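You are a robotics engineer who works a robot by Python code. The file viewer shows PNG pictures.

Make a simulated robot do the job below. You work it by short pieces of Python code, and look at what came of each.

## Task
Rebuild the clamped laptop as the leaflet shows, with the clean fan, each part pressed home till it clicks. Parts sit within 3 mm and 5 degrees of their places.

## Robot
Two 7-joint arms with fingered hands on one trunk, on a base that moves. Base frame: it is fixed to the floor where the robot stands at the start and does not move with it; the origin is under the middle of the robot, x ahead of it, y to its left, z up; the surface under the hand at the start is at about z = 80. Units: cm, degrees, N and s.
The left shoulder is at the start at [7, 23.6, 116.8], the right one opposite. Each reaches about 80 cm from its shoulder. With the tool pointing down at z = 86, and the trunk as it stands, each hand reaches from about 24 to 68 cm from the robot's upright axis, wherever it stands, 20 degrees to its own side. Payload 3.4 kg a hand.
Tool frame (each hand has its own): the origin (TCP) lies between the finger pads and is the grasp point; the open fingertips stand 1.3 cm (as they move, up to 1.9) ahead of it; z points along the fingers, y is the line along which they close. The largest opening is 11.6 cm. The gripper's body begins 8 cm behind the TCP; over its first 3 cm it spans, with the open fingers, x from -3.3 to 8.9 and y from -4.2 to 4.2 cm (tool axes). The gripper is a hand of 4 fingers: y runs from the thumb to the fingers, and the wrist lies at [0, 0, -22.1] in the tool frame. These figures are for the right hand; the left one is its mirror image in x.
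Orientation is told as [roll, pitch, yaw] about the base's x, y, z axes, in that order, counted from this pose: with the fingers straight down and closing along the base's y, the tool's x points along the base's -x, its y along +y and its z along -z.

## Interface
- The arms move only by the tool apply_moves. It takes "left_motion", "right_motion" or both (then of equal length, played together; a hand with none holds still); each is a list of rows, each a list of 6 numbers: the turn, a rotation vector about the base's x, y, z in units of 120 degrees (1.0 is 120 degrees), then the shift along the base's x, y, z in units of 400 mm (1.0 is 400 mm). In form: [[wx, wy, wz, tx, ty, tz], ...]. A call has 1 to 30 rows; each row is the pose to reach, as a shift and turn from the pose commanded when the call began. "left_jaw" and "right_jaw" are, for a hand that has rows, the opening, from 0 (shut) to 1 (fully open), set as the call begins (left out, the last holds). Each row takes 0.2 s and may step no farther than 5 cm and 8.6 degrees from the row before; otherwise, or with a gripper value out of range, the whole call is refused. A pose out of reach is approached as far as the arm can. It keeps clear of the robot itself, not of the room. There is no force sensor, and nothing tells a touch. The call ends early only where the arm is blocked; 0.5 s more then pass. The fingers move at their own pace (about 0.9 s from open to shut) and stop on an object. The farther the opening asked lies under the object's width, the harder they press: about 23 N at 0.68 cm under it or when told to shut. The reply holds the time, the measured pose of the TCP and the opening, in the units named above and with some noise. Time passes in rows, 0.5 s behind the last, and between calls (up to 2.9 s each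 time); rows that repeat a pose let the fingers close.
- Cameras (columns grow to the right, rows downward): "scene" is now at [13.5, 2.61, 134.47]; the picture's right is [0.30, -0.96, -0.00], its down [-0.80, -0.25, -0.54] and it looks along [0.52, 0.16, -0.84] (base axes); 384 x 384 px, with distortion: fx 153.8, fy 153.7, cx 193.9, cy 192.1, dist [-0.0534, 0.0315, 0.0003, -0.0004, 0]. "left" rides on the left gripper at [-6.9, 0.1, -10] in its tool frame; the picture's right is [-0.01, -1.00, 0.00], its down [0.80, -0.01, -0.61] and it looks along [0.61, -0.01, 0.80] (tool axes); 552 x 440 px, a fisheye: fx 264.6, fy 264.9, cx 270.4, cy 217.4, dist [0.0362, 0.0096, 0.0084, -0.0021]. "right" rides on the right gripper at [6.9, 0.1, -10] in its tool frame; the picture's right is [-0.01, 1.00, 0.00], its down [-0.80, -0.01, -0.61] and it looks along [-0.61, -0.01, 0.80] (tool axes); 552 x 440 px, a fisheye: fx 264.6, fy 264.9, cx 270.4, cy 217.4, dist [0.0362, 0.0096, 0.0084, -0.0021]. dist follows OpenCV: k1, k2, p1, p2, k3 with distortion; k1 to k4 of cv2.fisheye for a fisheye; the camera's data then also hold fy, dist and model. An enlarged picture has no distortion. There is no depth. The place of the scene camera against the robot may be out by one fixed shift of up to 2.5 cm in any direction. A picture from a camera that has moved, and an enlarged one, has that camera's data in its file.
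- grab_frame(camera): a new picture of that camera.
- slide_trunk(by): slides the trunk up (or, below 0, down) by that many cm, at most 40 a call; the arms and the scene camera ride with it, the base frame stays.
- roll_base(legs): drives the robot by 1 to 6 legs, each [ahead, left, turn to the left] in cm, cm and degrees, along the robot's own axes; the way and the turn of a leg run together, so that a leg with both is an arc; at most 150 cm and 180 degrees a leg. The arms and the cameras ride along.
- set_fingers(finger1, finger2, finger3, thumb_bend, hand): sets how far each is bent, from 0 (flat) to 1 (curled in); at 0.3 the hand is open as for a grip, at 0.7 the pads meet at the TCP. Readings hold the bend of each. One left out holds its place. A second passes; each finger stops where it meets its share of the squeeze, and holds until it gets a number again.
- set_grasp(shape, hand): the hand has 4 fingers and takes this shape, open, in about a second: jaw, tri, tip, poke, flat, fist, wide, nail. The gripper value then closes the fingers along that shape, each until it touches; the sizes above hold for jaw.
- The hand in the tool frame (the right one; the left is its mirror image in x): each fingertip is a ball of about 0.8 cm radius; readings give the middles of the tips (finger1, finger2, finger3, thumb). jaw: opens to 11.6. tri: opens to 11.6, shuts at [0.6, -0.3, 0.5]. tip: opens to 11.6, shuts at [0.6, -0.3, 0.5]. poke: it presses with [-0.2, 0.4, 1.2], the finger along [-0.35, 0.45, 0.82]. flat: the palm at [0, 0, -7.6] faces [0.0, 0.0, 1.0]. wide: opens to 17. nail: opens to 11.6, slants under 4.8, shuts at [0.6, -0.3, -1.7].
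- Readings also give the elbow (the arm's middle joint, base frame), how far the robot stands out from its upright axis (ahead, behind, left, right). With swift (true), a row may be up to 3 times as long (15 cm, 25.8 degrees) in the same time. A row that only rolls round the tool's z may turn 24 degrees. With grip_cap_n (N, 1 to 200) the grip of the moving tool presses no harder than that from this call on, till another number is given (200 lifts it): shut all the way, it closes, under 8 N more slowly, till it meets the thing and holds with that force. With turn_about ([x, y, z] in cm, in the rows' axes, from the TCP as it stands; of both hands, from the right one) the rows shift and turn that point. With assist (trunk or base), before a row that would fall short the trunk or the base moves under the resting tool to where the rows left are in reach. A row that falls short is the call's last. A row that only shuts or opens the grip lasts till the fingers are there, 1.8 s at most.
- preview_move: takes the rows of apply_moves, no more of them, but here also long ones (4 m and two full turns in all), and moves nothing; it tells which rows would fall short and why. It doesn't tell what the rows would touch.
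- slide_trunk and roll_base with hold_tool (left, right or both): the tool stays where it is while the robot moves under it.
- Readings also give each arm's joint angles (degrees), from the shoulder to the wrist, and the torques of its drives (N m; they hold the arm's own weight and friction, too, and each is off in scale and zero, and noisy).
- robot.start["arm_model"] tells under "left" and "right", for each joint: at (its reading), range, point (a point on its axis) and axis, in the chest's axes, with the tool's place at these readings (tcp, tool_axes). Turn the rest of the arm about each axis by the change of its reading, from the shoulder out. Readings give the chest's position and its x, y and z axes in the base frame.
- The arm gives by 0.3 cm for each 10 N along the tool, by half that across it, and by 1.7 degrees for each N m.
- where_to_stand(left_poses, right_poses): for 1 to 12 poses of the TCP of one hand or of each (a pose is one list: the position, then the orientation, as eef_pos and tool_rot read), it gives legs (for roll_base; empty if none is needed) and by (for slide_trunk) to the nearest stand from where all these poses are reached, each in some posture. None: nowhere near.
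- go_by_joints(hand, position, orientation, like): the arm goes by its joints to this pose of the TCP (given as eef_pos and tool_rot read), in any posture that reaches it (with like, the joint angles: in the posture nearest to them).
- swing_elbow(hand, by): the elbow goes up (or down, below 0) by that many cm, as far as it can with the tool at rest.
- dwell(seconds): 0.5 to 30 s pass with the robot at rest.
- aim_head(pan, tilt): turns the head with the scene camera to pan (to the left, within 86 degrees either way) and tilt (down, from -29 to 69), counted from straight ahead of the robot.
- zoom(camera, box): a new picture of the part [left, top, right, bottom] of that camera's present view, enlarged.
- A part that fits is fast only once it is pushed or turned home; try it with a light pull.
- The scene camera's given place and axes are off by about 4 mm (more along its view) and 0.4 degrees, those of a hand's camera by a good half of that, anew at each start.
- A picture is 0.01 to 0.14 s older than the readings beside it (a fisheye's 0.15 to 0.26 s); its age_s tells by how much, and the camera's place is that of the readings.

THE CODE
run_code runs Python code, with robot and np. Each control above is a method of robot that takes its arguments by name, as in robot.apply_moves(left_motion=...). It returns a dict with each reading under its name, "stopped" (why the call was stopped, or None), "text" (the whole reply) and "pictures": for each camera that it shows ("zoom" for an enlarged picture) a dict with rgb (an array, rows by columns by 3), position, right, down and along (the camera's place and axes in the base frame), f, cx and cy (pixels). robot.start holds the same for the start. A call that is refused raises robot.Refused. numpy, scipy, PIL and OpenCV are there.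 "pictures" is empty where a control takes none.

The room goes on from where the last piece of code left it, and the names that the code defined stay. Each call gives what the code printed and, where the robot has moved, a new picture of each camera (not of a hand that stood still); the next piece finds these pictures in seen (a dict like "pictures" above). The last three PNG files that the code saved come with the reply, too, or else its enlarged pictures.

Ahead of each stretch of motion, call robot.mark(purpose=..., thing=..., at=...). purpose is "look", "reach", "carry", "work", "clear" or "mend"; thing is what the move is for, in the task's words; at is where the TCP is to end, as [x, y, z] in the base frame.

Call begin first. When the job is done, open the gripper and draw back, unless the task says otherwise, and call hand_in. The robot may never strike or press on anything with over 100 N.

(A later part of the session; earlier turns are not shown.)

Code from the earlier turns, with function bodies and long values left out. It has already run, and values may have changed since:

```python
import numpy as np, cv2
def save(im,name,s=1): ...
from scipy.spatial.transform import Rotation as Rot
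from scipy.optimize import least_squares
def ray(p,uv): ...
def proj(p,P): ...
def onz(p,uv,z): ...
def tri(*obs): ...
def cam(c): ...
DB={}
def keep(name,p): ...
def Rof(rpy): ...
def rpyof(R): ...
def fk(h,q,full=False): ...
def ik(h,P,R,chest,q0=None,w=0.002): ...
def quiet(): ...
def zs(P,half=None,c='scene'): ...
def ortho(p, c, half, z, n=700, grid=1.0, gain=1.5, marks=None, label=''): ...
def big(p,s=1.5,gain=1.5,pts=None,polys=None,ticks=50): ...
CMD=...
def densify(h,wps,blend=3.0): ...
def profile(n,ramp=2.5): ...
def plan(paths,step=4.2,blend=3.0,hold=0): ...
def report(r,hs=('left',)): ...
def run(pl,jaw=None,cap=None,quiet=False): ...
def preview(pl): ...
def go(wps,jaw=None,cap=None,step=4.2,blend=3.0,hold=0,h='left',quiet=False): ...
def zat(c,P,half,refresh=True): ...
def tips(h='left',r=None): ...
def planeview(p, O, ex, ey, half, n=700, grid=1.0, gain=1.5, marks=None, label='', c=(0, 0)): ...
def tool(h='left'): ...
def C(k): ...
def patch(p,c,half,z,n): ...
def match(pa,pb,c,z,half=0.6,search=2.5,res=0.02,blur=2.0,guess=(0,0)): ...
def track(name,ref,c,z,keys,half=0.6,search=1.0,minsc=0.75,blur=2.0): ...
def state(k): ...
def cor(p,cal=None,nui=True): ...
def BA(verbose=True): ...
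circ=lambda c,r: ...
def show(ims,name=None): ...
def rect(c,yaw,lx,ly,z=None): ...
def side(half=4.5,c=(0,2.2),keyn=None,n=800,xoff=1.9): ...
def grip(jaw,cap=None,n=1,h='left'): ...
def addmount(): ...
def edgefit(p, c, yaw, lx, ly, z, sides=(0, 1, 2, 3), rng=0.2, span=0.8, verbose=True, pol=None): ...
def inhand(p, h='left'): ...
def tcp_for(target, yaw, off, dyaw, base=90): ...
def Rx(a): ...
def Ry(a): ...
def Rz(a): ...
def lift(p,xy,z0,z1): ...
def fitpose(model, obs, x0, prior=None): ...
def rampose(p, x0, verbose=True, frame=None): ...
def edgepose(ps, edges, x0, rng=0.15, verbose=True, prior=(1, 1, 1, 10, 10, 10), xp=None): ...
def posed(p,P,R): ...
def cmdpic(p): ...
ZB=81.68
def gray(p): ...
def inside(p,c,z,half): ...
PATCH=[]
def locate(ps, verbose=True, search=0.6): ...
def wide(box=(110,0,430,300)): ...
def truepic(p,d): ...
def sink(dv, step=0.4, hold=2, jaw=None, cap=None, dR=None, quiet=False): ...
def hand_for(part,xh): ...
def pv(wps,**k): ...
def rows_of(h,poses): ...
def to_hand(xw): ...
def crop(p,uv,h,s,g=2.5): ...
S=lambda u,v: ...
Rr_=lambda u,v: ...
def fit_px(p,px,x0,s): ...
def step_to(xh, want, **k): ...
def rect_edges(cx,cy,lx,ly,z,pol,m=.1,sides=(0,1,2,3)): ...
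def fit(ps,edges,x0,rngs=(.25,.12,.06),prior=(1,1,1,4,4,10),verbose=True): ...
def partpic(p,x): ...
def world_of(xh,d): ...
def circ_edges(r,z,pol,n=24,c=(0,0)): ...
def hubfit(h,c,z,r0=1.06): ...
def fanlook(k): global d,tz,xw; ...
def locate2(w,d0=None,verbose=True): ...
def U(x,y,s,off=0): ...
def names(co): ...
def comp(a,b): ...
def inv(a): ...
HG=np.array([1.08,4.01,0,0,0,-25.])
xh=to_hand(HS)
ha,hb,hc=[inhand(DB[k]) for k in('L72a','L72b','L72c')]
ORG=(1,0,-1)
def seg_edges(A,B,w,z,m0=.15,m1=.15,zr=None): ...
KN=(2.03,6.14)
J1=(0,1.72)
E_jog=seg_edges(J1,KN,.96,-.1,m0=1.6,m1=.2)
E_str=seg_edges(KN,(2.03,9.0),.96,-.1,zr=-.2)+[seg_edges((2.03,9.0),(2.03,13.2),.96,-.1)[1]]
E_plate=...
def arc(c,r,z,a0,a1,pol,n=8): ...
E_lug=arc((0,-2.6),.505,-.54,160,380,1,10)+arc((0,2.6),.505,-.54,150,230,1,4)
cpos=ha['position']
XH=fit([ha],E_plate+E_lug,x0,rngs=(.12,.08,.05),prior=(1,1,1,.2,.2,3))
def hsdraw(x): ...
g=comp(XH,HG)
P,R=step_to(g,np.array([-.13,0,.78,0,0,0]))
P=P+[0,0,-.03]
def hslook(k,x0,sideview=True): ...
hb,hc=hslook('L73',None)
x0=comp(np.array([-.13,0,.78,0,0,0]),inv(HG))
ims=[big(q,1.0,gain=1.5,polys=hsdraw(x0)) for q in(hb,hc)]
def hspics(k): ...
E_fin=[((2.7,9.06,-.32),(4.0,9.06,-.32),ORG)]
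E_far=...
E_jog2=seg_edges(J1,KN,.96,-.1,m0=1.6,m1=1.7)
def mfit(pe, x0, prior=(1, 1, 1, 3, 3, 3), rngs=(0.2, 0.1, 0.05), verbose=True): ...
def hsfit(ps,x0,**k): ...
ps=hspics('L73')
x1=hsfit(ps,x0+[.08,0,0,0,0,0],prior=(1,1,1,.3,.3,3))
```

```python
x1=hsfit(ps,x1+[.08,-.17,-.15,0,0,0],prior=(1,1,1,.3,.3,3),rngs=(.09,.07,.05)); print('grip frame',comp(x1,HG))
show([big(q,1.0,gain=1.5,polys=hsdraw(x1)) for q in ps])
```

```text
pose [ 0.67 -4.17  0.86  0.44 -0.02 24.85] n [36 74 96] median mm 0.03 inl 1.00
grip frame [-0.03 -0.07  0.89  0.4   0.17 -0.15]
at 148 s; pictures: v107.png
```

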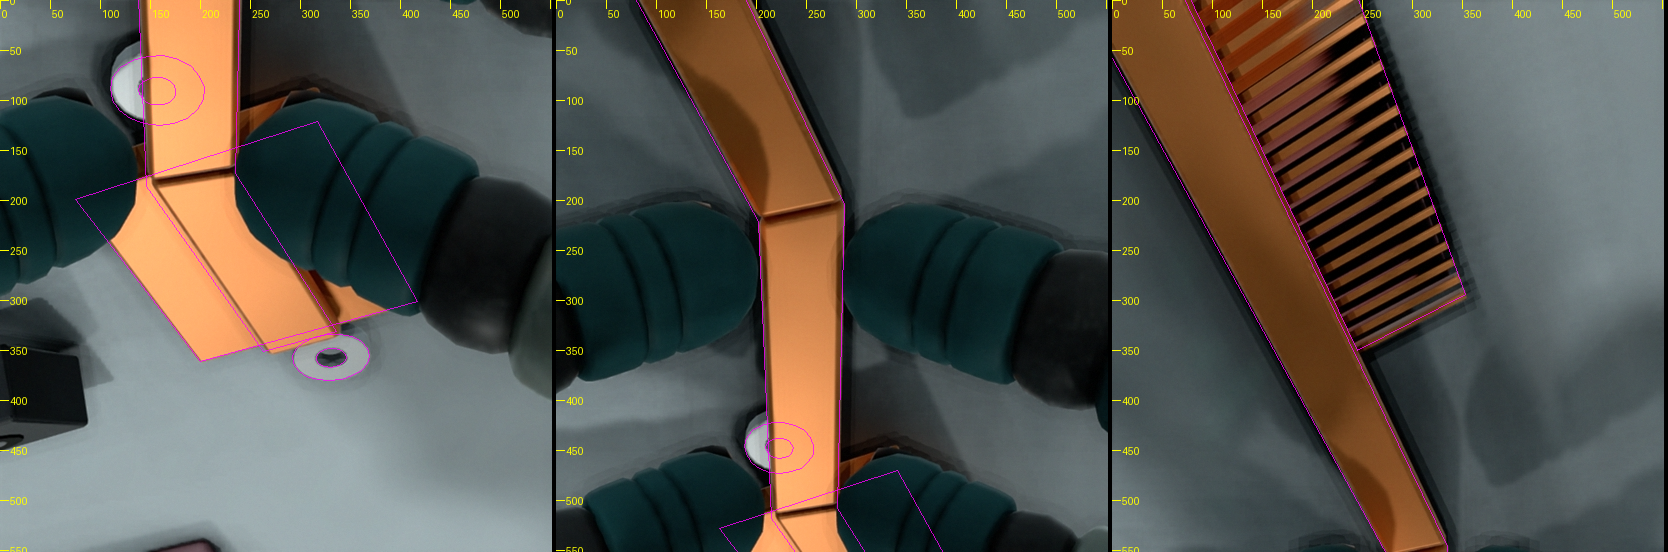

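```python
r=sink([.08,0,.1],step=.1,hold=3,jaw=0,cap=6)
ps=hspics('L74')
x2=hsfit(ps,x1+[-.08,0,-.08,0,0,0],prior=(1,1,1,1,1,3),rngs=(.09,.07,.05)); print('grip frame',comp(x2,HG))
show([big(q,1.0,gain=1.5,polys=hsdraw(x2)) for q in ps[:2]]+[side(half=4,c=(0,1.0),keyn='R74',n=552)])
```

```text
left t 149.5 stopped None pos [51.26, 8.44, 80.92] rot [-0.1, -0.3, 67.0] w 0.06 | err [-0.23 -0.18  0.03]
   tips [[-1.9, 0.88, -1.72], [1.87, 0.82, -1.82], [1.86, -0.81, -1.82], [-1.89, -0.91, -1.67]] bend [0.75, 0.75, 0.75, 0.52]
   q [73.6, 33.5, -96.0, 105.4, -107.7, 79.6, 51.2] tq [8.02, -1.39, 6.97, 0.48, -0.03, 0.03, -0.04]
pose [ 0.62 -4.16  0.83  0.24 -0.93 24.27] n [36 72 98] median mm 0.03 inl 1.00
grip frame [-0.04 -0.06  0.87  0.61 -0.74 -0.73]
at 150 s; pictures: scene, left, v108.png
```

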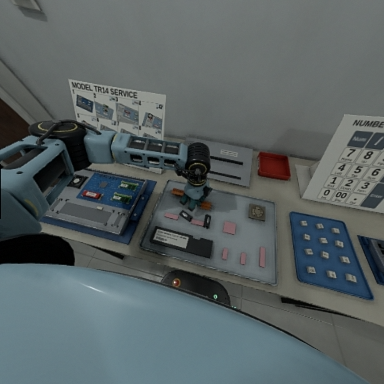

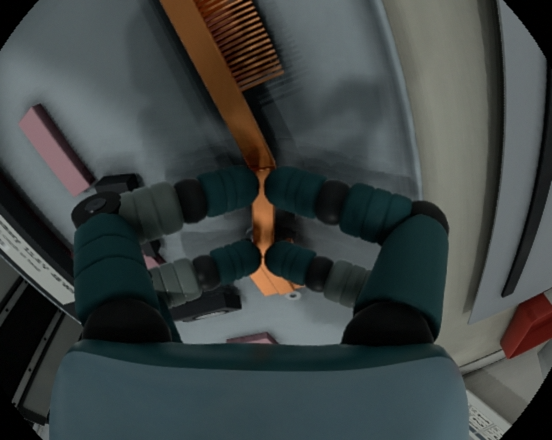

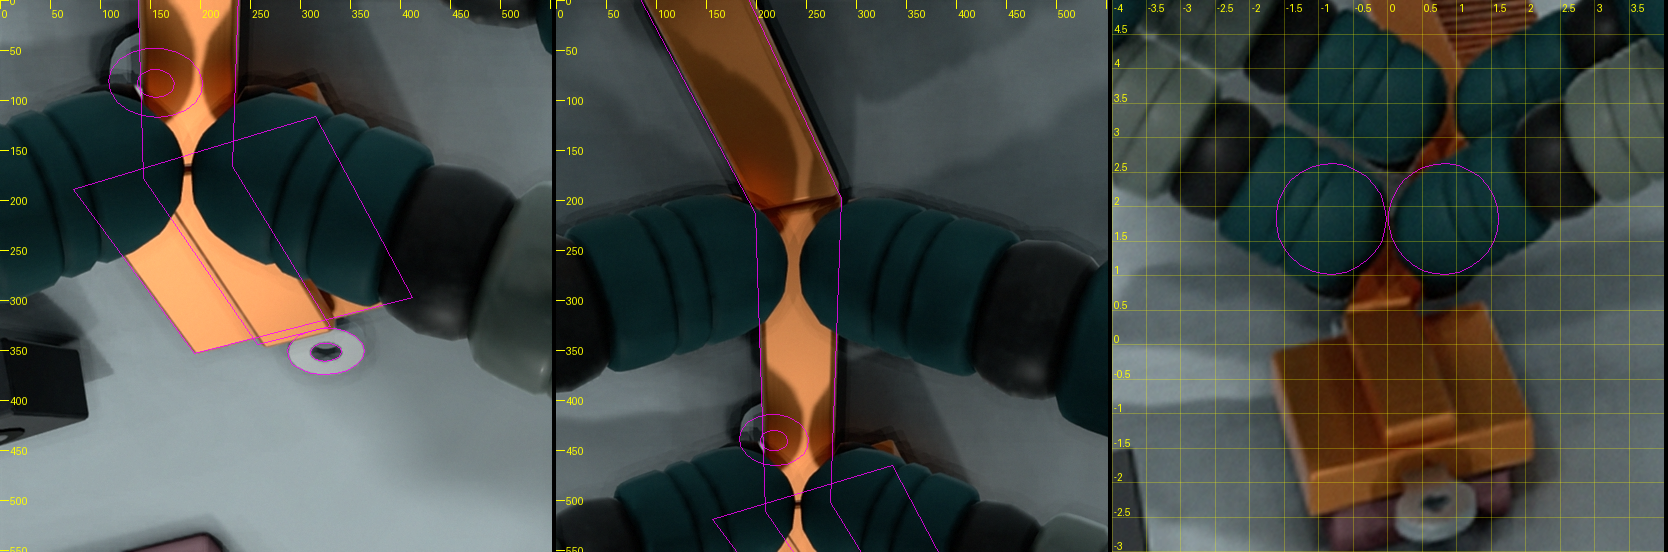

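```python
robot.mark(purpose='carry',thing='heatsink',at=[47.8,50.8,82.0])
r=sink([0,0,1.6],step=.45,hold=2)
ps=hspics('L75')
x3=hsfit(ps,x2,prior=(1,1,1,3,3,3),rngs=(.09,.07,.05)); print('grip frame',comp(x3,HG))
show([big(q,1.0,gain=1.5,polys=hsdraw(x3)) for q in ps]); show([side(half=6,c=(0,1.0),keyn='R75',n=700)])
```

```text
left t 151.2 stopped None pos [51.36, 8.54, 82.6] rot [-0.1, -0.3, 67.0] w 0.09 | err [-0.13 -0.08  0.11]
   tips [[-1.9, 0.88, -1.72], [1.87, 0.82, -1.82], [1.86, -0.81, -1.82], [-1.89, -0.91, -1.67]] bend [0.75, 0.75, 0.75, 0.52]
   q [75.0, 34.0, -94.8, 106.7, -106.2, 81.4, 51.4] tq [8.17, -1.31, 7.27, 0.35, -0.07, 0.04, 0.04]
pose [ 0.61 -4.16  0.84  0.04 -1.58 24.19] n [36 72 99] median mm 0.02 inl 1.00
grip frame [-0.05 -0.06  0.87  0.7  -1.41 -0.82]
at 151 s; pictures: scene, left, v109.png, v110.png
```

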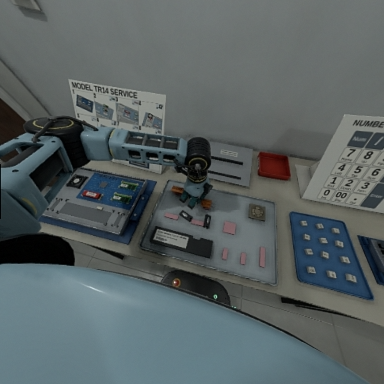

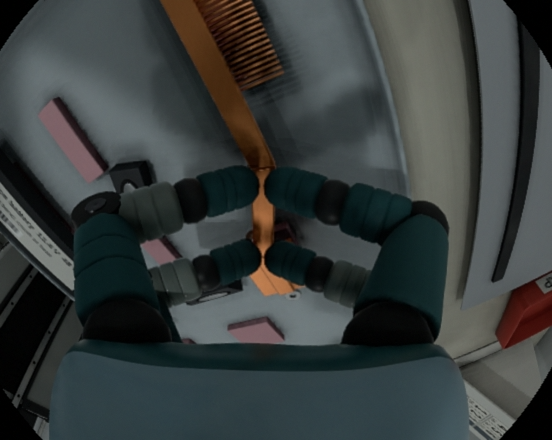

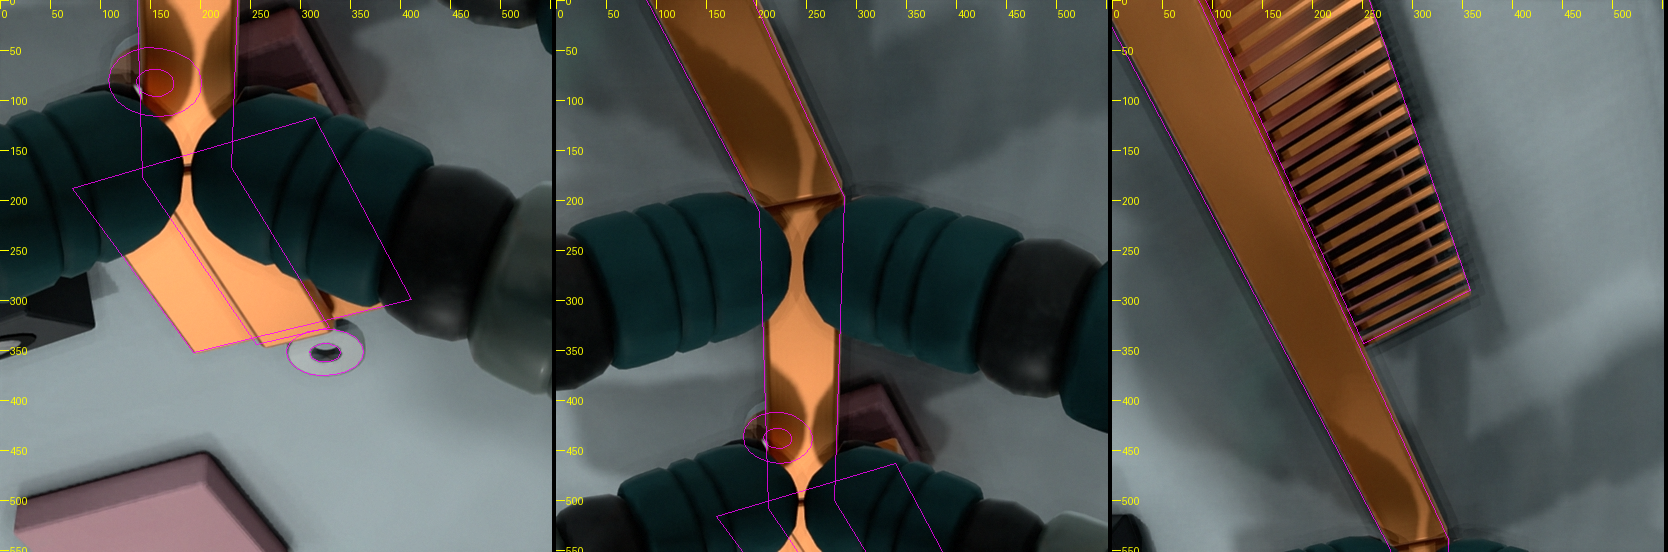

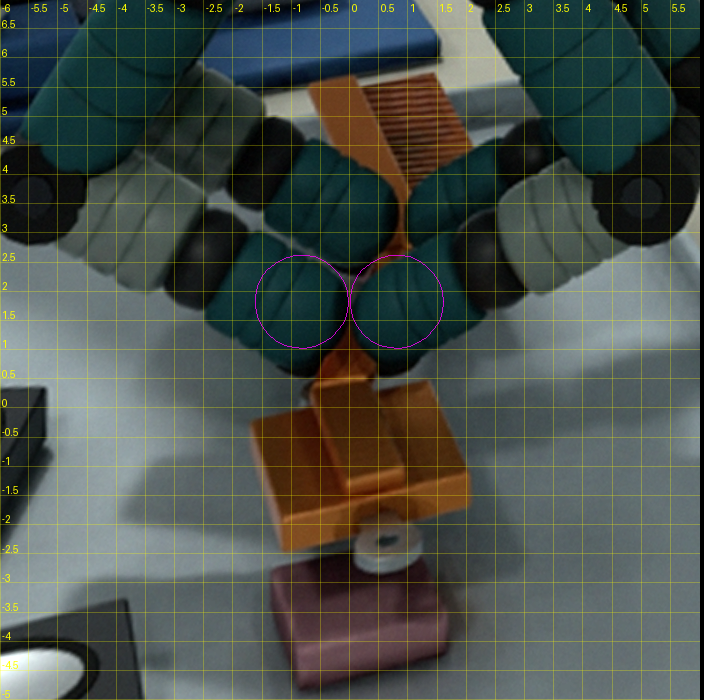

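```python
HST=np.array([46.875,46.77,82.67,0,0,3.76])
xh=np.array([.63,-4.16,.84,0,0,24.2])
P,R=hand_for(HST+[0,0,1.5,0,0,0],xh); P=P+[.13,.1,0]; print(P,rpyof(R))
P0=CMD['left'][0]
pl=plan({'left':[(P0+[-.3,4,3.0],None),(P+[.4,-5,2.2],R),(P,R)]},step=3.2,blend=3.0,hold=3)
preview(pl)
robot.mark(purpose='carry',thing='heatsink',at=[float(v) for v in P])
r=run(pl)
ps=hspics('L76'); w=keep('L76',wide((60,60,460,400)))
x4=hsfit(ps,x3,prior=(1,1,1,3,3,3),rngs=(.09,.07,.05)); print('grip frame',comp(x4,HG))
d=locate2(w); print('heatsink',world_of(x4,d))
show([big(q,1.0,gain=1.5,polys=hsdraw(x4)) for q in ps])
```

```text
[47.87 50.99 83.33] [ 0.    0.   69.56]
19 rows: every row is in reach
left fingertips at the last pose, as now bent (base frame): [[47.6, 53.0, 85.1], [46.4, 49.4, 85.2], [47.9, 48.8, 85.2], [49.3, 52.3, 85.1]]
left t 155.8 stopped None pos [47.7, 50.91, 83.45] rot [0.1, -0.1, 69.5] w 0.02 | err [-0.17 -0.08  0.12]
   tips [[-1.85, 0.8, -1.8], [1.89, 0.79, -1.81], [1.92, -0.93, -1.68], [-1.87, -0.87, -1.61]] bend [0.75, 0.76, 0.74, 0.52]
   q [69.4, 92.0, -89.5, 97.9, -92.3, 70.0, -14.1] tq [3.76, 2.78, 7.93, -1.49, -0.02, 0.07, 0.03]
pose [ 0.67 -4.14  0.8   3.2   6.64 24.2 ] n [24 75 94] median mm 0.02 inl 1.00
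grip frame [ 0.03 -0.04  0.89  0.08  7.37 -0.98]
TCP true-cmd [ 0.08  0.17 -0.04] yaw 0.07 n 39 inl 37
  total [-0.19  0.04 -0.02  0.07]
heatsink [46.87 46.91 84.11  3.2   6.64  3.83]
at 156 s; pictures: scene, left, v111.png
```

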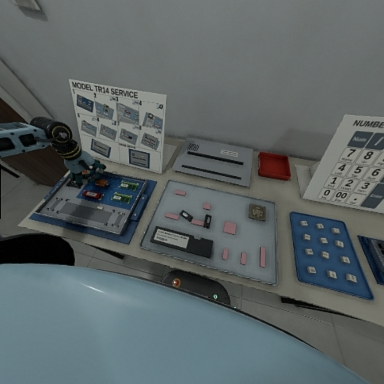

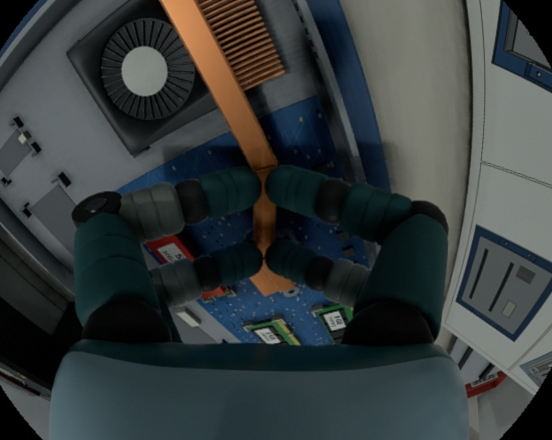

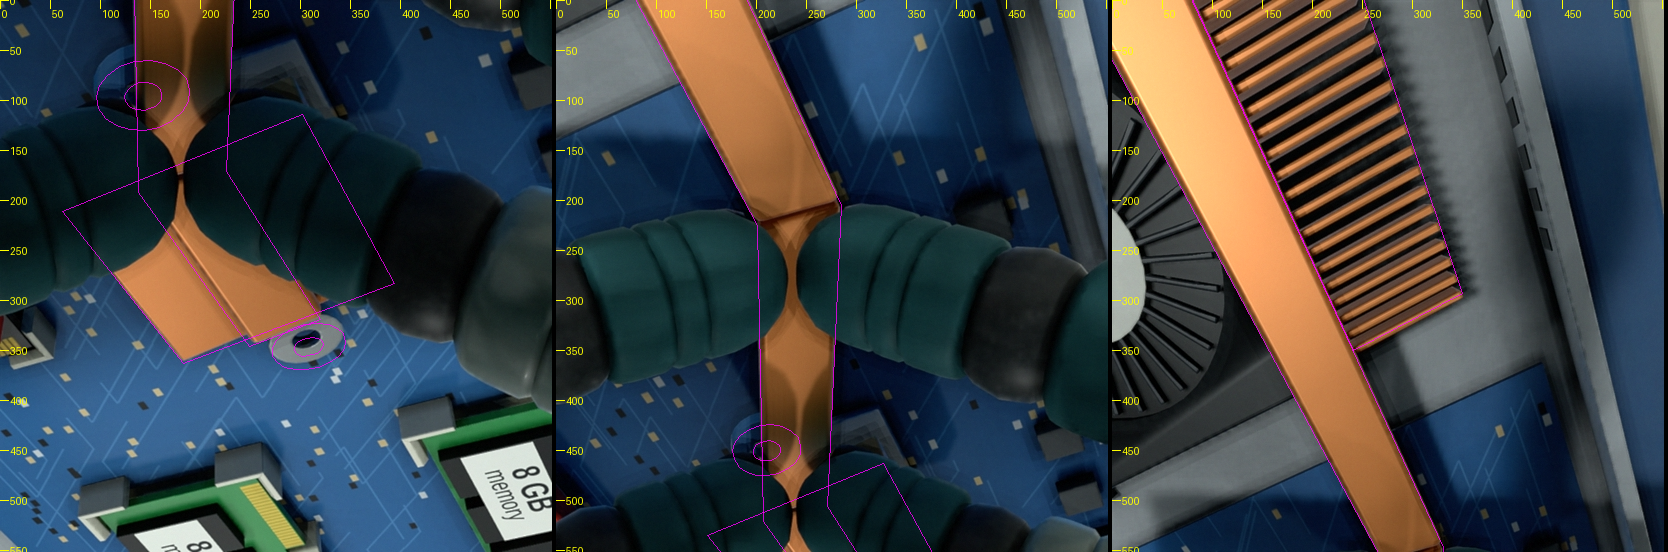

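```python
D76=d.copy()
xw=world_of(x4,d)
zs=keep('S76',zat('scene',(47.5,49,83),6)); zr=keep('R76',zat('right',(47.5,47,83.5),5))
posts=[[(46.71,49.38,81.68),(46.71,49.38,82.38)],[(47.04,44.16,81.68),(47.04,44.16,82.38)]]
show([big(cor(zs),2.2,gain=1.6,polys=hsdraw(xw)+posts),big(cor(zr),1.6,gain=1.6,polys=hsdraw(xw)+posts)])
show([big(ps[0],2.0,gain=2.2),big(inhand(DB['L75a']),1.0,gain=2.2)])
```

```text
at 156 s; pictures: v112.png, v113.png
```

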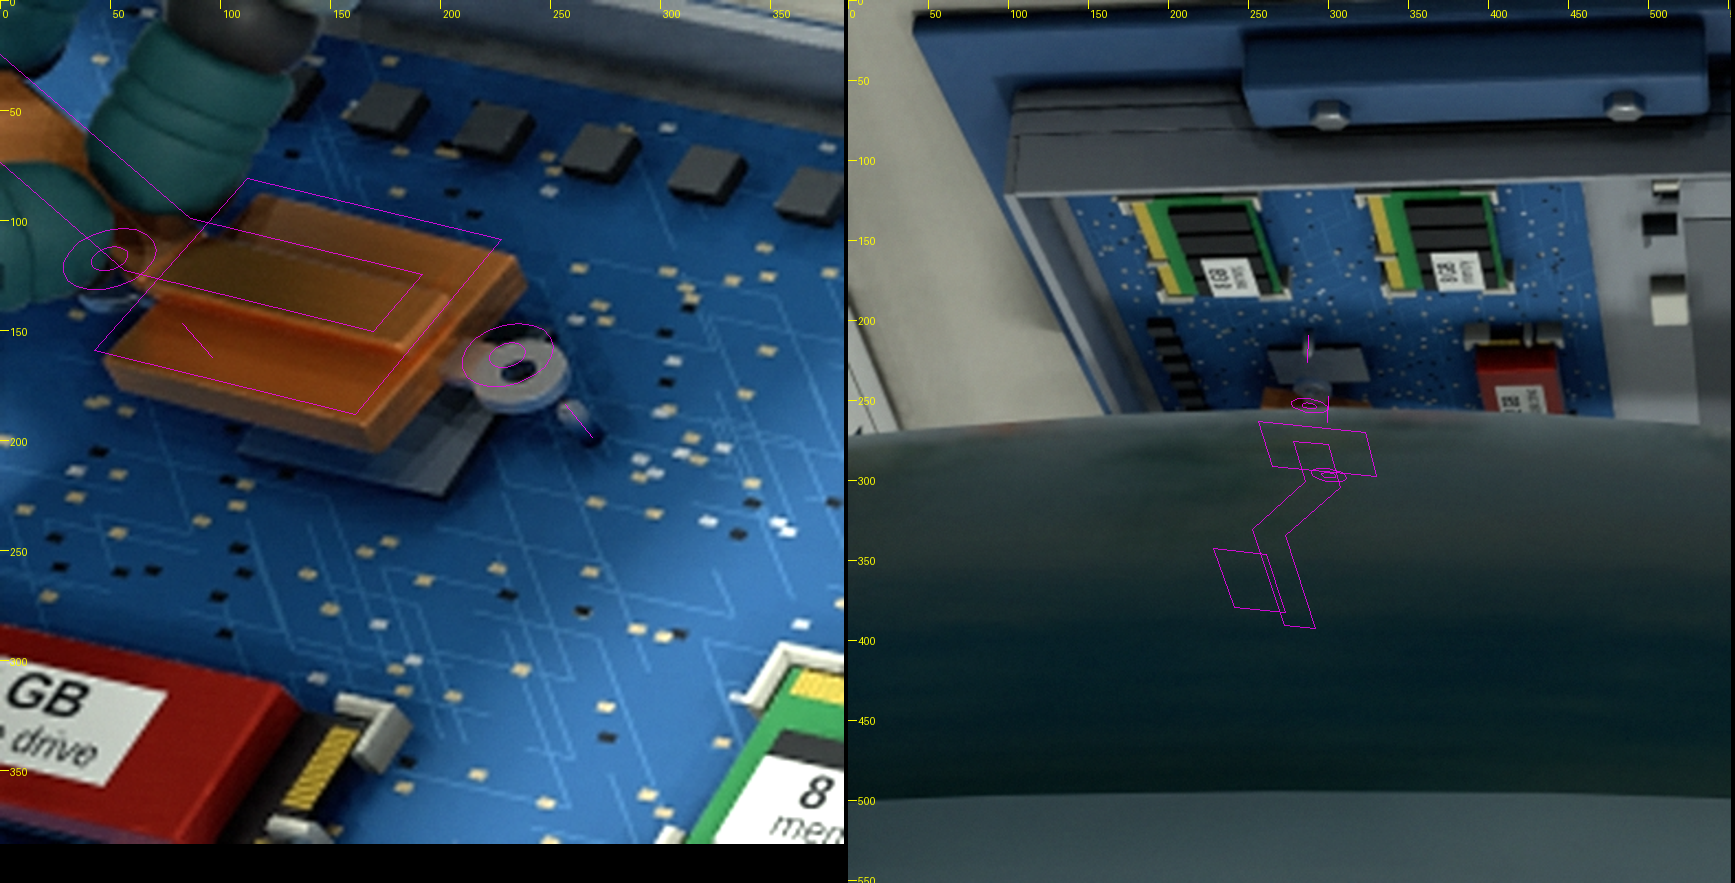

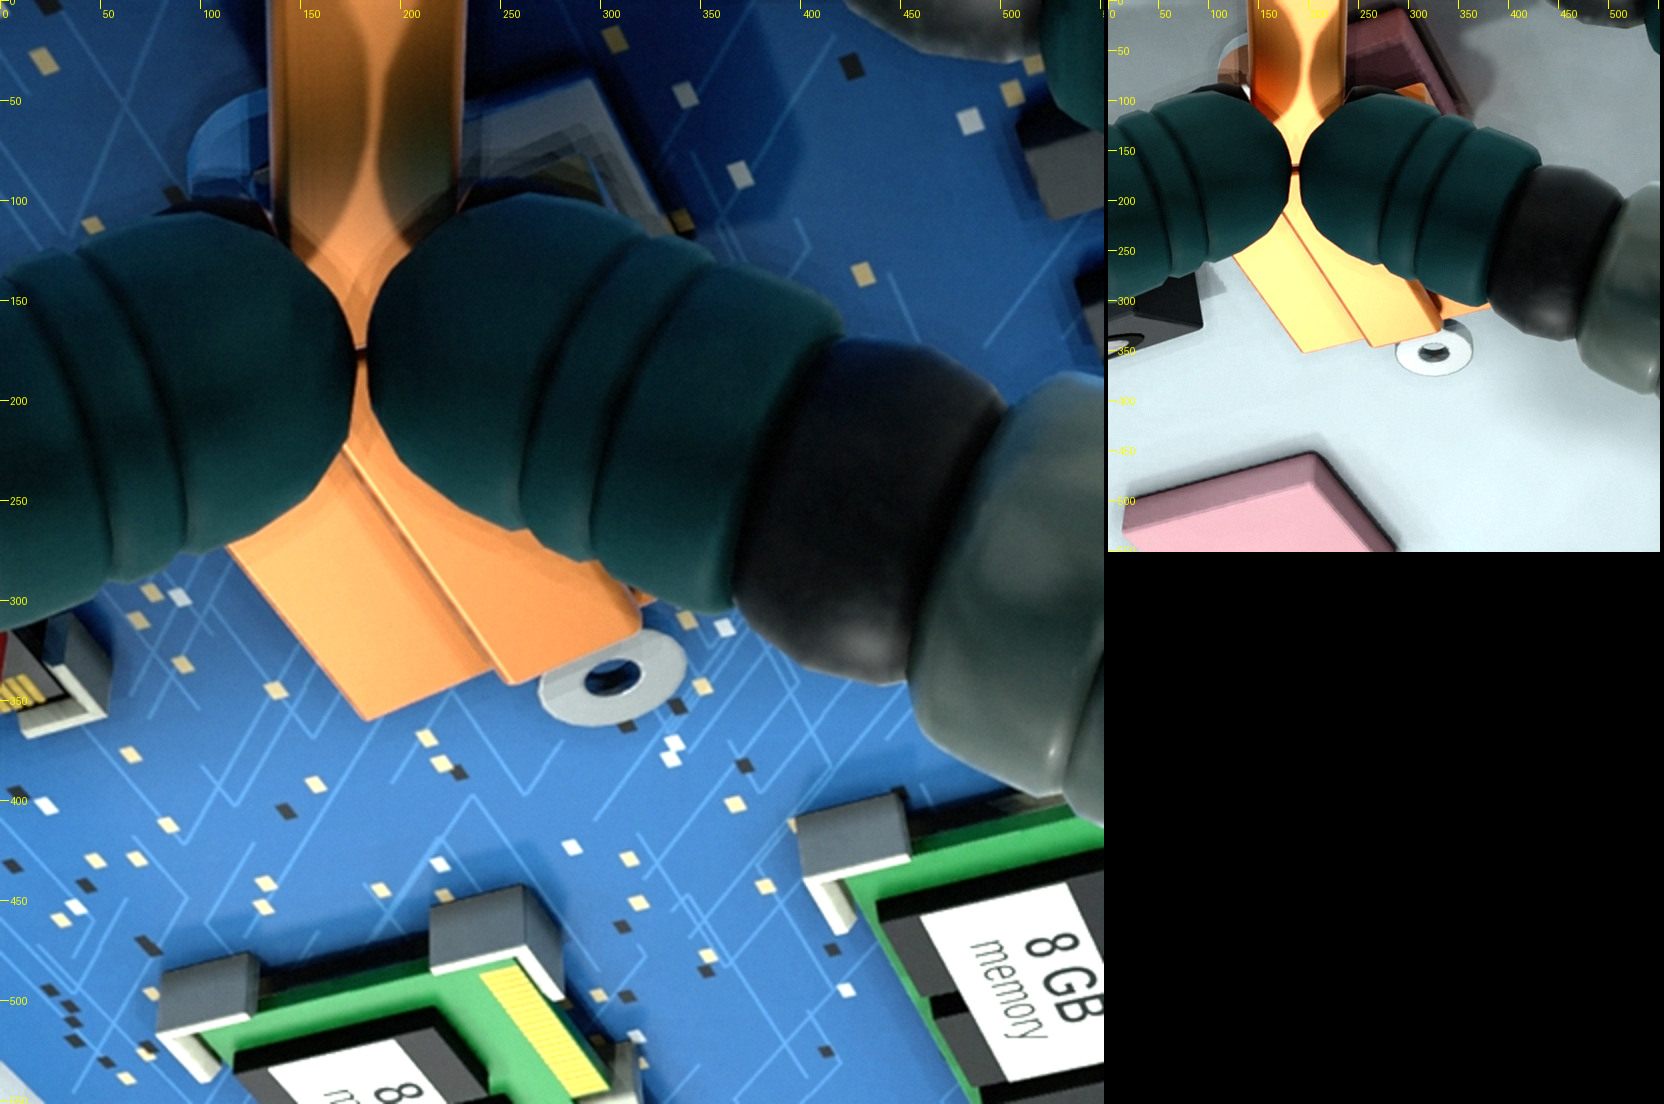

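```python
def regscene(z,verbose=True,search=.45):
    p=cor(z); A=[];B=[]
    for c,rf in PATCH:
        if not inside(p,c,ZB,.7): continue
        X,sc=match(rf,p,c,ZB,.5,search,res=.025,blur=2.5)
        if sc>.75: A.append([c[0],c[1],ZB]); B.append(X)
    A=np.array(A);B=np.array(B); dd=np.median(A-B,0); ok=np.linalg.norm(A-B-dd,axis=1)<.08; dd=(A-B)[ok].mean(0)
    if verbose: print('scene shift',dd,'n',len(A),ok.sum())
    q=dict(p); q['position']=p['position']+dd; return q
sp=regscene(zs)
TH=.5
E_sc=[((1.47,-1.5,-.34),(1.47,1.0,-.34),ORG),((-.6,1.675,-.34),(-1.4,1.675,-.34),ORG),((-1.47,1.5,-.32-TH),(-1.47,-1.5,-.32-TH),ORG),((-1.35,-1.675,-.32-TH),(-.6,-1.675,-.32-TH),ORG),((.7,-1.675,-.32-TH),(1.35,-1.675,-.32-TH),ORG)]+arc((0,-2.6),.2,-.54,0,360,-1,8)+arc((0,-2.6),.505,-.54,-40,50,1,4)
E_far2=[((-1.47,0,-.34),(-1.47,-1.55,-.34),ORG),((-1.35,-1.675,-.34),(-.6,-1.675,-.34),ORG)]+arc((0,-2.6),.505,-.54,180,300,(1,.5,-.5),6)+arc((0,-2.6),.2,-.54,0,360,(-1,-1,0),8)
E_fin2=E_fin+[((4.1,y-.02,-.34),(4.1,y+.02,-.34),ORG) for y in 9.13+np.arange(14)*.197]
def hsjoint(k,d,sp,x0,**kw):
    t=[truepic(DB[k+s],d) for s in 'abc']
    x=mfit([(t[0],E_far2),(t[1],E_jog2+E_str),(t[2],E_str+E_fin2),(sp,E_sc)],x0,**kw); return x,t
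xw2,t=hsjoint('L76',d,sp,xw+[0,0,-.1,0,0,0],prior=(1,1,1,6,6,3),rngs=(.15,.09,.07,.05))
def holes(x):
    return [comp(x,np.array([0,y,-.77,0,0,0]))[:3] for y in(-2.6,2.6)]
print(holes(xw2))
show([big(sp,1.9,gain=1.6,polys=hsdraw(xw2)+posts),big(t[0],1.3,gain=1.6,polys=hsdraw(xw2)+posts)])
show([big(t[1],1.3,gain=1.6,polys=hsdraw(xw2)+posts),big(t[2],1.3,gain=1.6,polys=hsdraw(xw2)+posts)])
```

```text
scene shift [0.01 0.03 0.  ] n 39 38
pose [46.83 46.84 83.97  4.13  7.86  3.73] n [ 50  76 119  99] median mm 0.06 inl 0.97
[array([46.86, 44.3 , 83.02]), array([46.58, 49.48, 83.39])]
at 156 s; pictures: v114.png, v115.png
```

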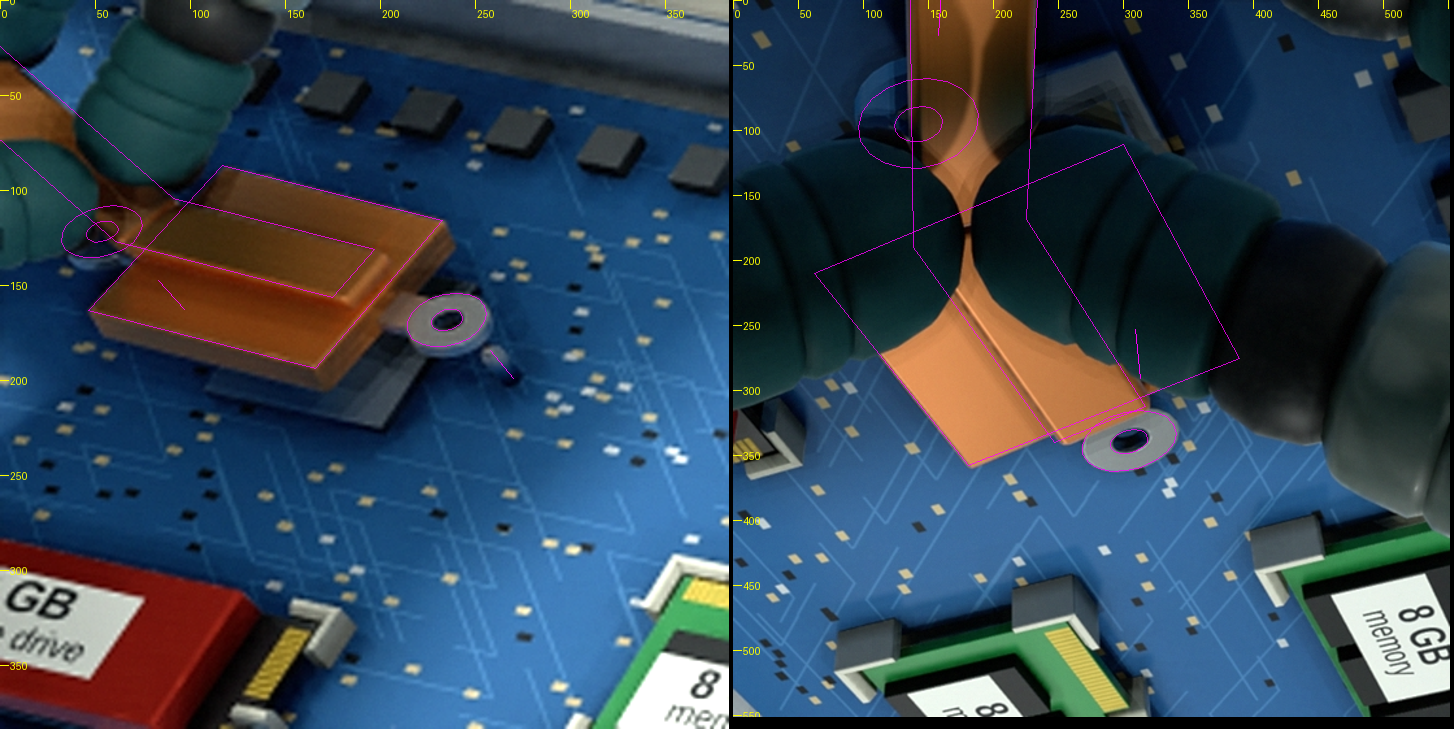

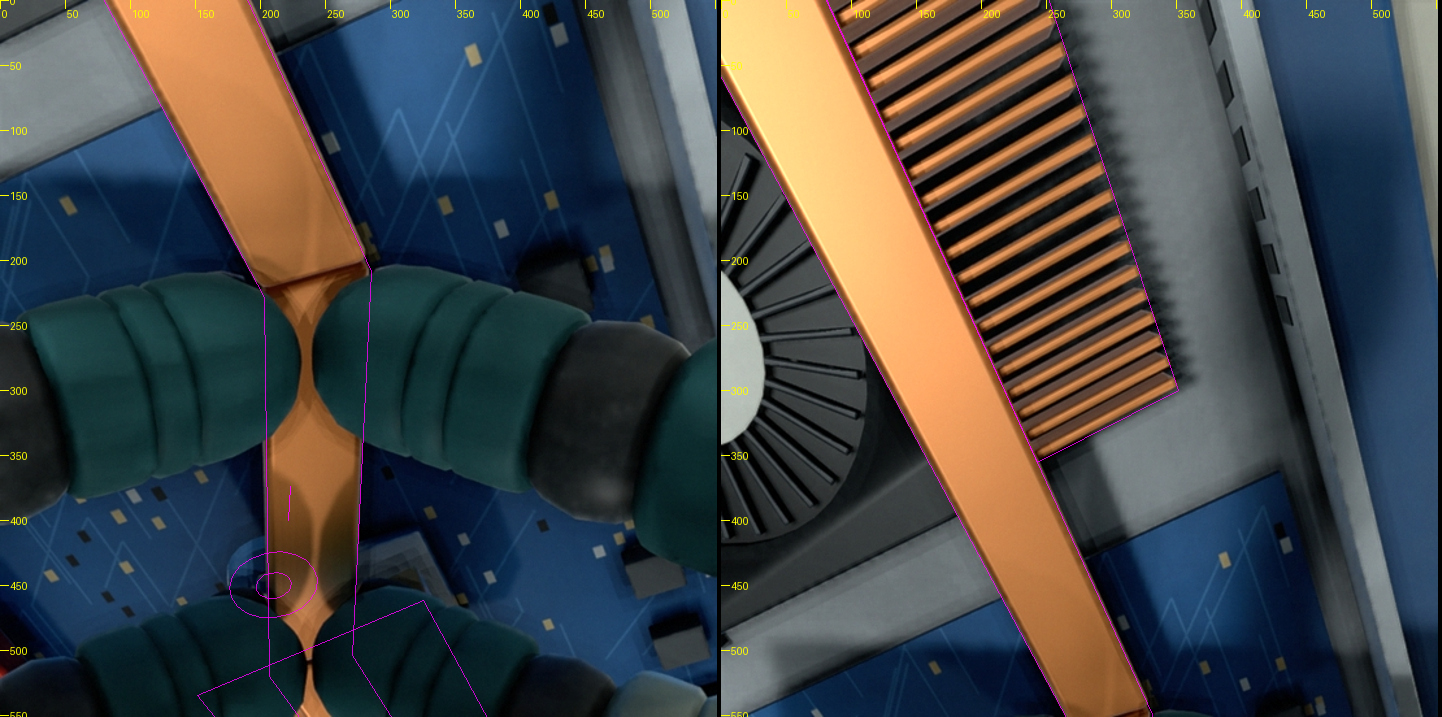

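```python
def in_hand(xw,d):
    P=CMD['left'][0]+d[:3]; Rw=Rz(d[3])@CMD['left'][1]@Rof([0,0,90]).T; Rp=Rot.from_euler('xyz',xw[3:],degrees=True).as_matrix()
    return np.r_[Rw.T@(np.array(xw[:3])-P),Rot.from_matrix(Rw.T@Rp).as_euler('xyz',degrees=True)]
xh=in_hand(xw2,d); print(xh,comp(xh,HG))
P,R=hand_for(HST+[0,0,.68,0,0,0],xh); P=P-d[:3]; R=Rz(-d[3])@R; print(P,rpyof(R))
robot.mark(purpose='carry',thing='heatsink',at=[float(v) for v in P])
r=go([(P,R)],step=2.2,hold=2)
def hsworld(k,xh,**kw):
    global d,sp,ps
    ps=hspics(k); w=keep(k,wide((60,60,460,400))); d=locate2(w,verbose=False); print('d',d)
    zs=keep('S'+k[1:],zat('scene',(47.5,49,83),6)); sp=regscene(zs)
    xw,t=hsjoint(k,d,sp,world_of(xh,d),prior=(1,1,1,6,6,3),rngs=(.12,.09,.07,.05))
    xn=in_hand(xw,d); print('in hand (grip frame)',comp(xn,HG)); h_=holes(xw); print('holes-posts',h_[0]-[47.04,44.16,82.37],h_[1]-[46.71,49.38,82.37])
    show([big(sp,1.9,gain=1.6,polys=hsdraw(xw)+posts),big(t[0],1.3,gain=1.6,polys=hsdraw(xw)+posts)])
    return xw,xn
xw,xh=hsworld('L77',xh)
```

```text
[ 0.66 -4.22  0.66  4.13  7.86 24.09] [ 0.04 -0.12  0.8   0.4   8.87 -1.16]
[48.   50.88 82.58] [-8.86  0.58 69.83]
left t 157.1 stopped None pos [47.79, 50.62, 82.73] rot [-8.6, 0.5, 69.8] w 0.09 | err [-0.21 -0.26  0.15]
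   tips [[-1.91, 0.86, -1.71], [1.88, 0.81, -1.7], [1.8, -0.8, -1.73], [-1.87, -0.82, -1.73]] bend [0.75, 0.75, 0.75, 0.52]
   q [67.7, 96.7, -91.3, 100.6, -88.6, 58.2, -17.4] tq [3.13, 4.34, 7.06, -0.6, -0.06, -0.17, -0.01]
d [-0.16 -0.09  0.1   0.25]
scene shift [0.   0.03 0.  ] n 35 35
pose [ 46.84  46.69  83.53  -3.72 -10.78   4.61] n [ 50  72 128  99] median mm 0.09 inl 0.89
in hand (grip frame) [-0.07 -0.1   0.82  1.67 -2.47 -1.04]
holes-posts [ 0.12 -0.09  0.57] [ 0.1  -0.13  0.23]
at 157 s; pictures: scene, left, v116.png
```

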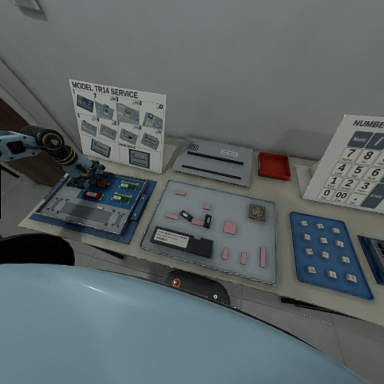

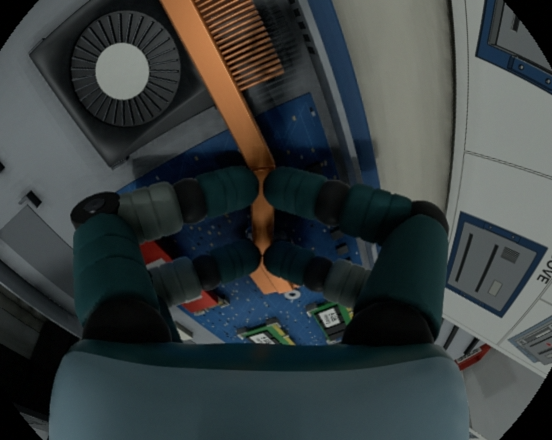

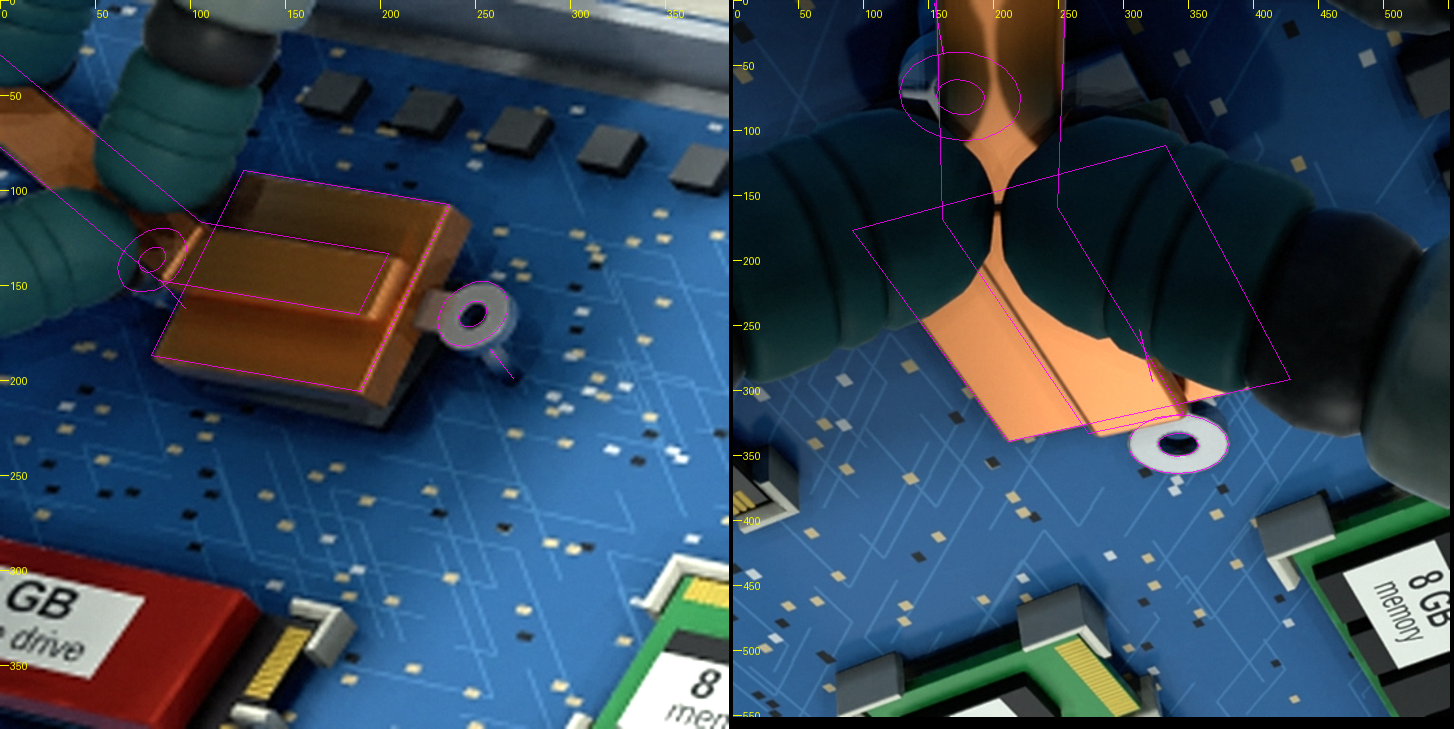

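```python
want=comp(comp(HST+[0,0,.62,0,0,0],HG),comp(np.array([0,0,0,0,-2.5,0]),inv(HG)))
h_=holes(want); want[:2]-=((h_[0]+h_[1])/2-HST[:3])[:2]
P,R=hand_for(want,xh); P=P-d[:3]; R=Rz(-d[3])@R; print(P,rpyof(R))
r=go([(P,R)],step=1.5,hold=2)
xw,xh=hsworld('L78',xh)
```

```text
[47.91 50.99 82.37] [-0.    1.67 69.48]
left t 158.8 stopped None pos [47.69, 50.92, 82.45] rot [0.2, 1.6, 69.6] w 0.08 | err [-0.22 -0.07  0.08]
   tips [[-1.91, 0.86, -1.71], [1.88, 0.81, -1.7], [1.8, -0.8, -1.73], [-1.87, -0.82, -1.73]] bend [0.75, 0.75, 0.75, 0.52]
   q [68.0, 90.4, -89.4, 95.1, -90.2, 69.3, -15.9] tq [4.16, 3.13, 7.49, -1.06, -0.07, 0.12, 0.08]
d [-0.1  -0.08  0.01  0.1 ]
scene shift [0.   0.03 0.  ] n 38 37
pose [46.9  46.85 83.29 -1.96 -2.56  3.71] n [ 50  74 126  91] median mm 0.09 inl 1.00
in hand (grip frame) [-0.08 -0.04  0.81  0.97 -3.11 -0.99]
holes-posts [0.06 0.08 0.24] [0.06 0.04 0.06]
at 159 s; pictures: scene, left, v117.png
```

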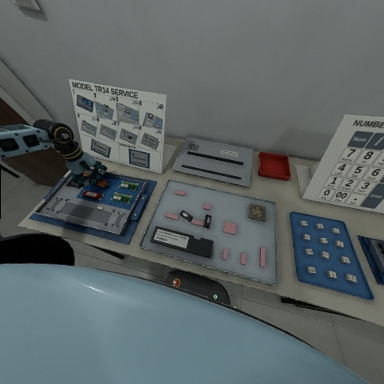

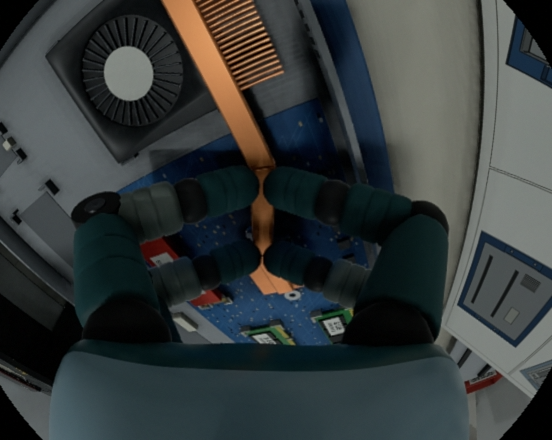

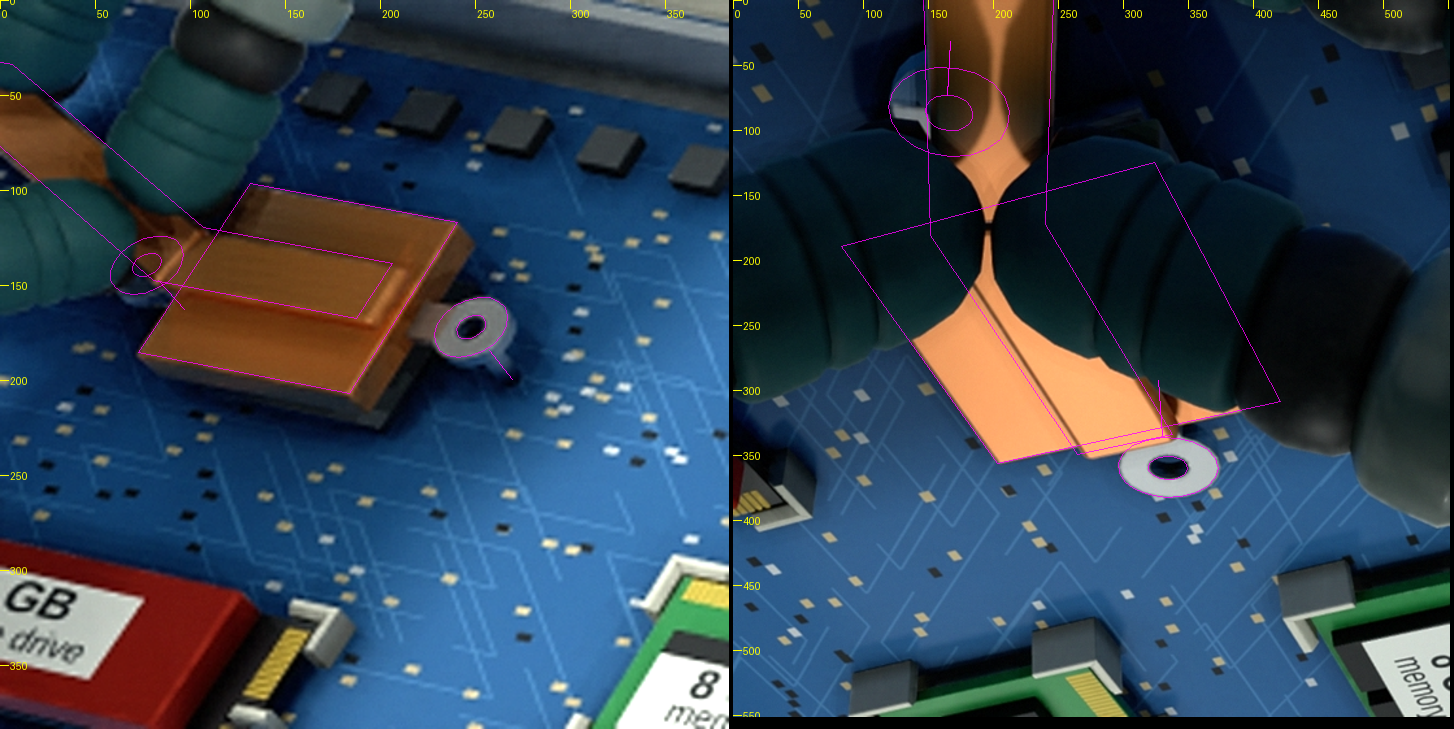

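```python
want=HST+[0,0,.14,-.3,-1.0,0]
h_=holes(want); want[:2]-=((h_[0]+h_[1])/2-HST[:3])[:2]
P,R=hand_for(want,xh); P=P-d[:3]; R=Rz(-d[3])@R; print(P,rpyof(R))
r=go([(P,R)],step=.45,hold=2)
xw,xh=hsworld('L79',xh)
```

```text
[47.84 50.93 81.98] [ 2.09  0.79 69.63]
left t 160.3 stopped None pos [47.84, 50.79, 82.12] rot [1.9, 0.6, 69.5] w 0.08 | err [ 0.   -0.14  0.14]
   tips [[-1.92, 0.78, -1.66], [1.88, 0.74, -1.81], [1.8, -0.8, -1.73], [-1.83, -0.86, -1.74]] bend [0.75, 0.75, 0.75, 0.52]
   q [67.8, 89.2, -89.4, 95.0, -92.2, 70.5, -14.2] tq [4.15, 3.38, 7.01, -0.36, -0.15, 0.03, 0.04]
d [-0.07 -0.04  0.08  0.06]
scene shift [0.   0.03 0.  ] n 35 35
pose [46.88 46.8  82.91 -0.34  0.79  3.36] n [ 50  74 122  99] median mm 0.10 inl 0.99
in hand (grip frame) [-0.06 -0.05  0.81  0.2  -1.5  -1.33]
holes-posts [-0.02  0.04 -0.22] [ 0.01  0.01 -0.25]
at 160 s; pictures: scene, left, v118.png
```

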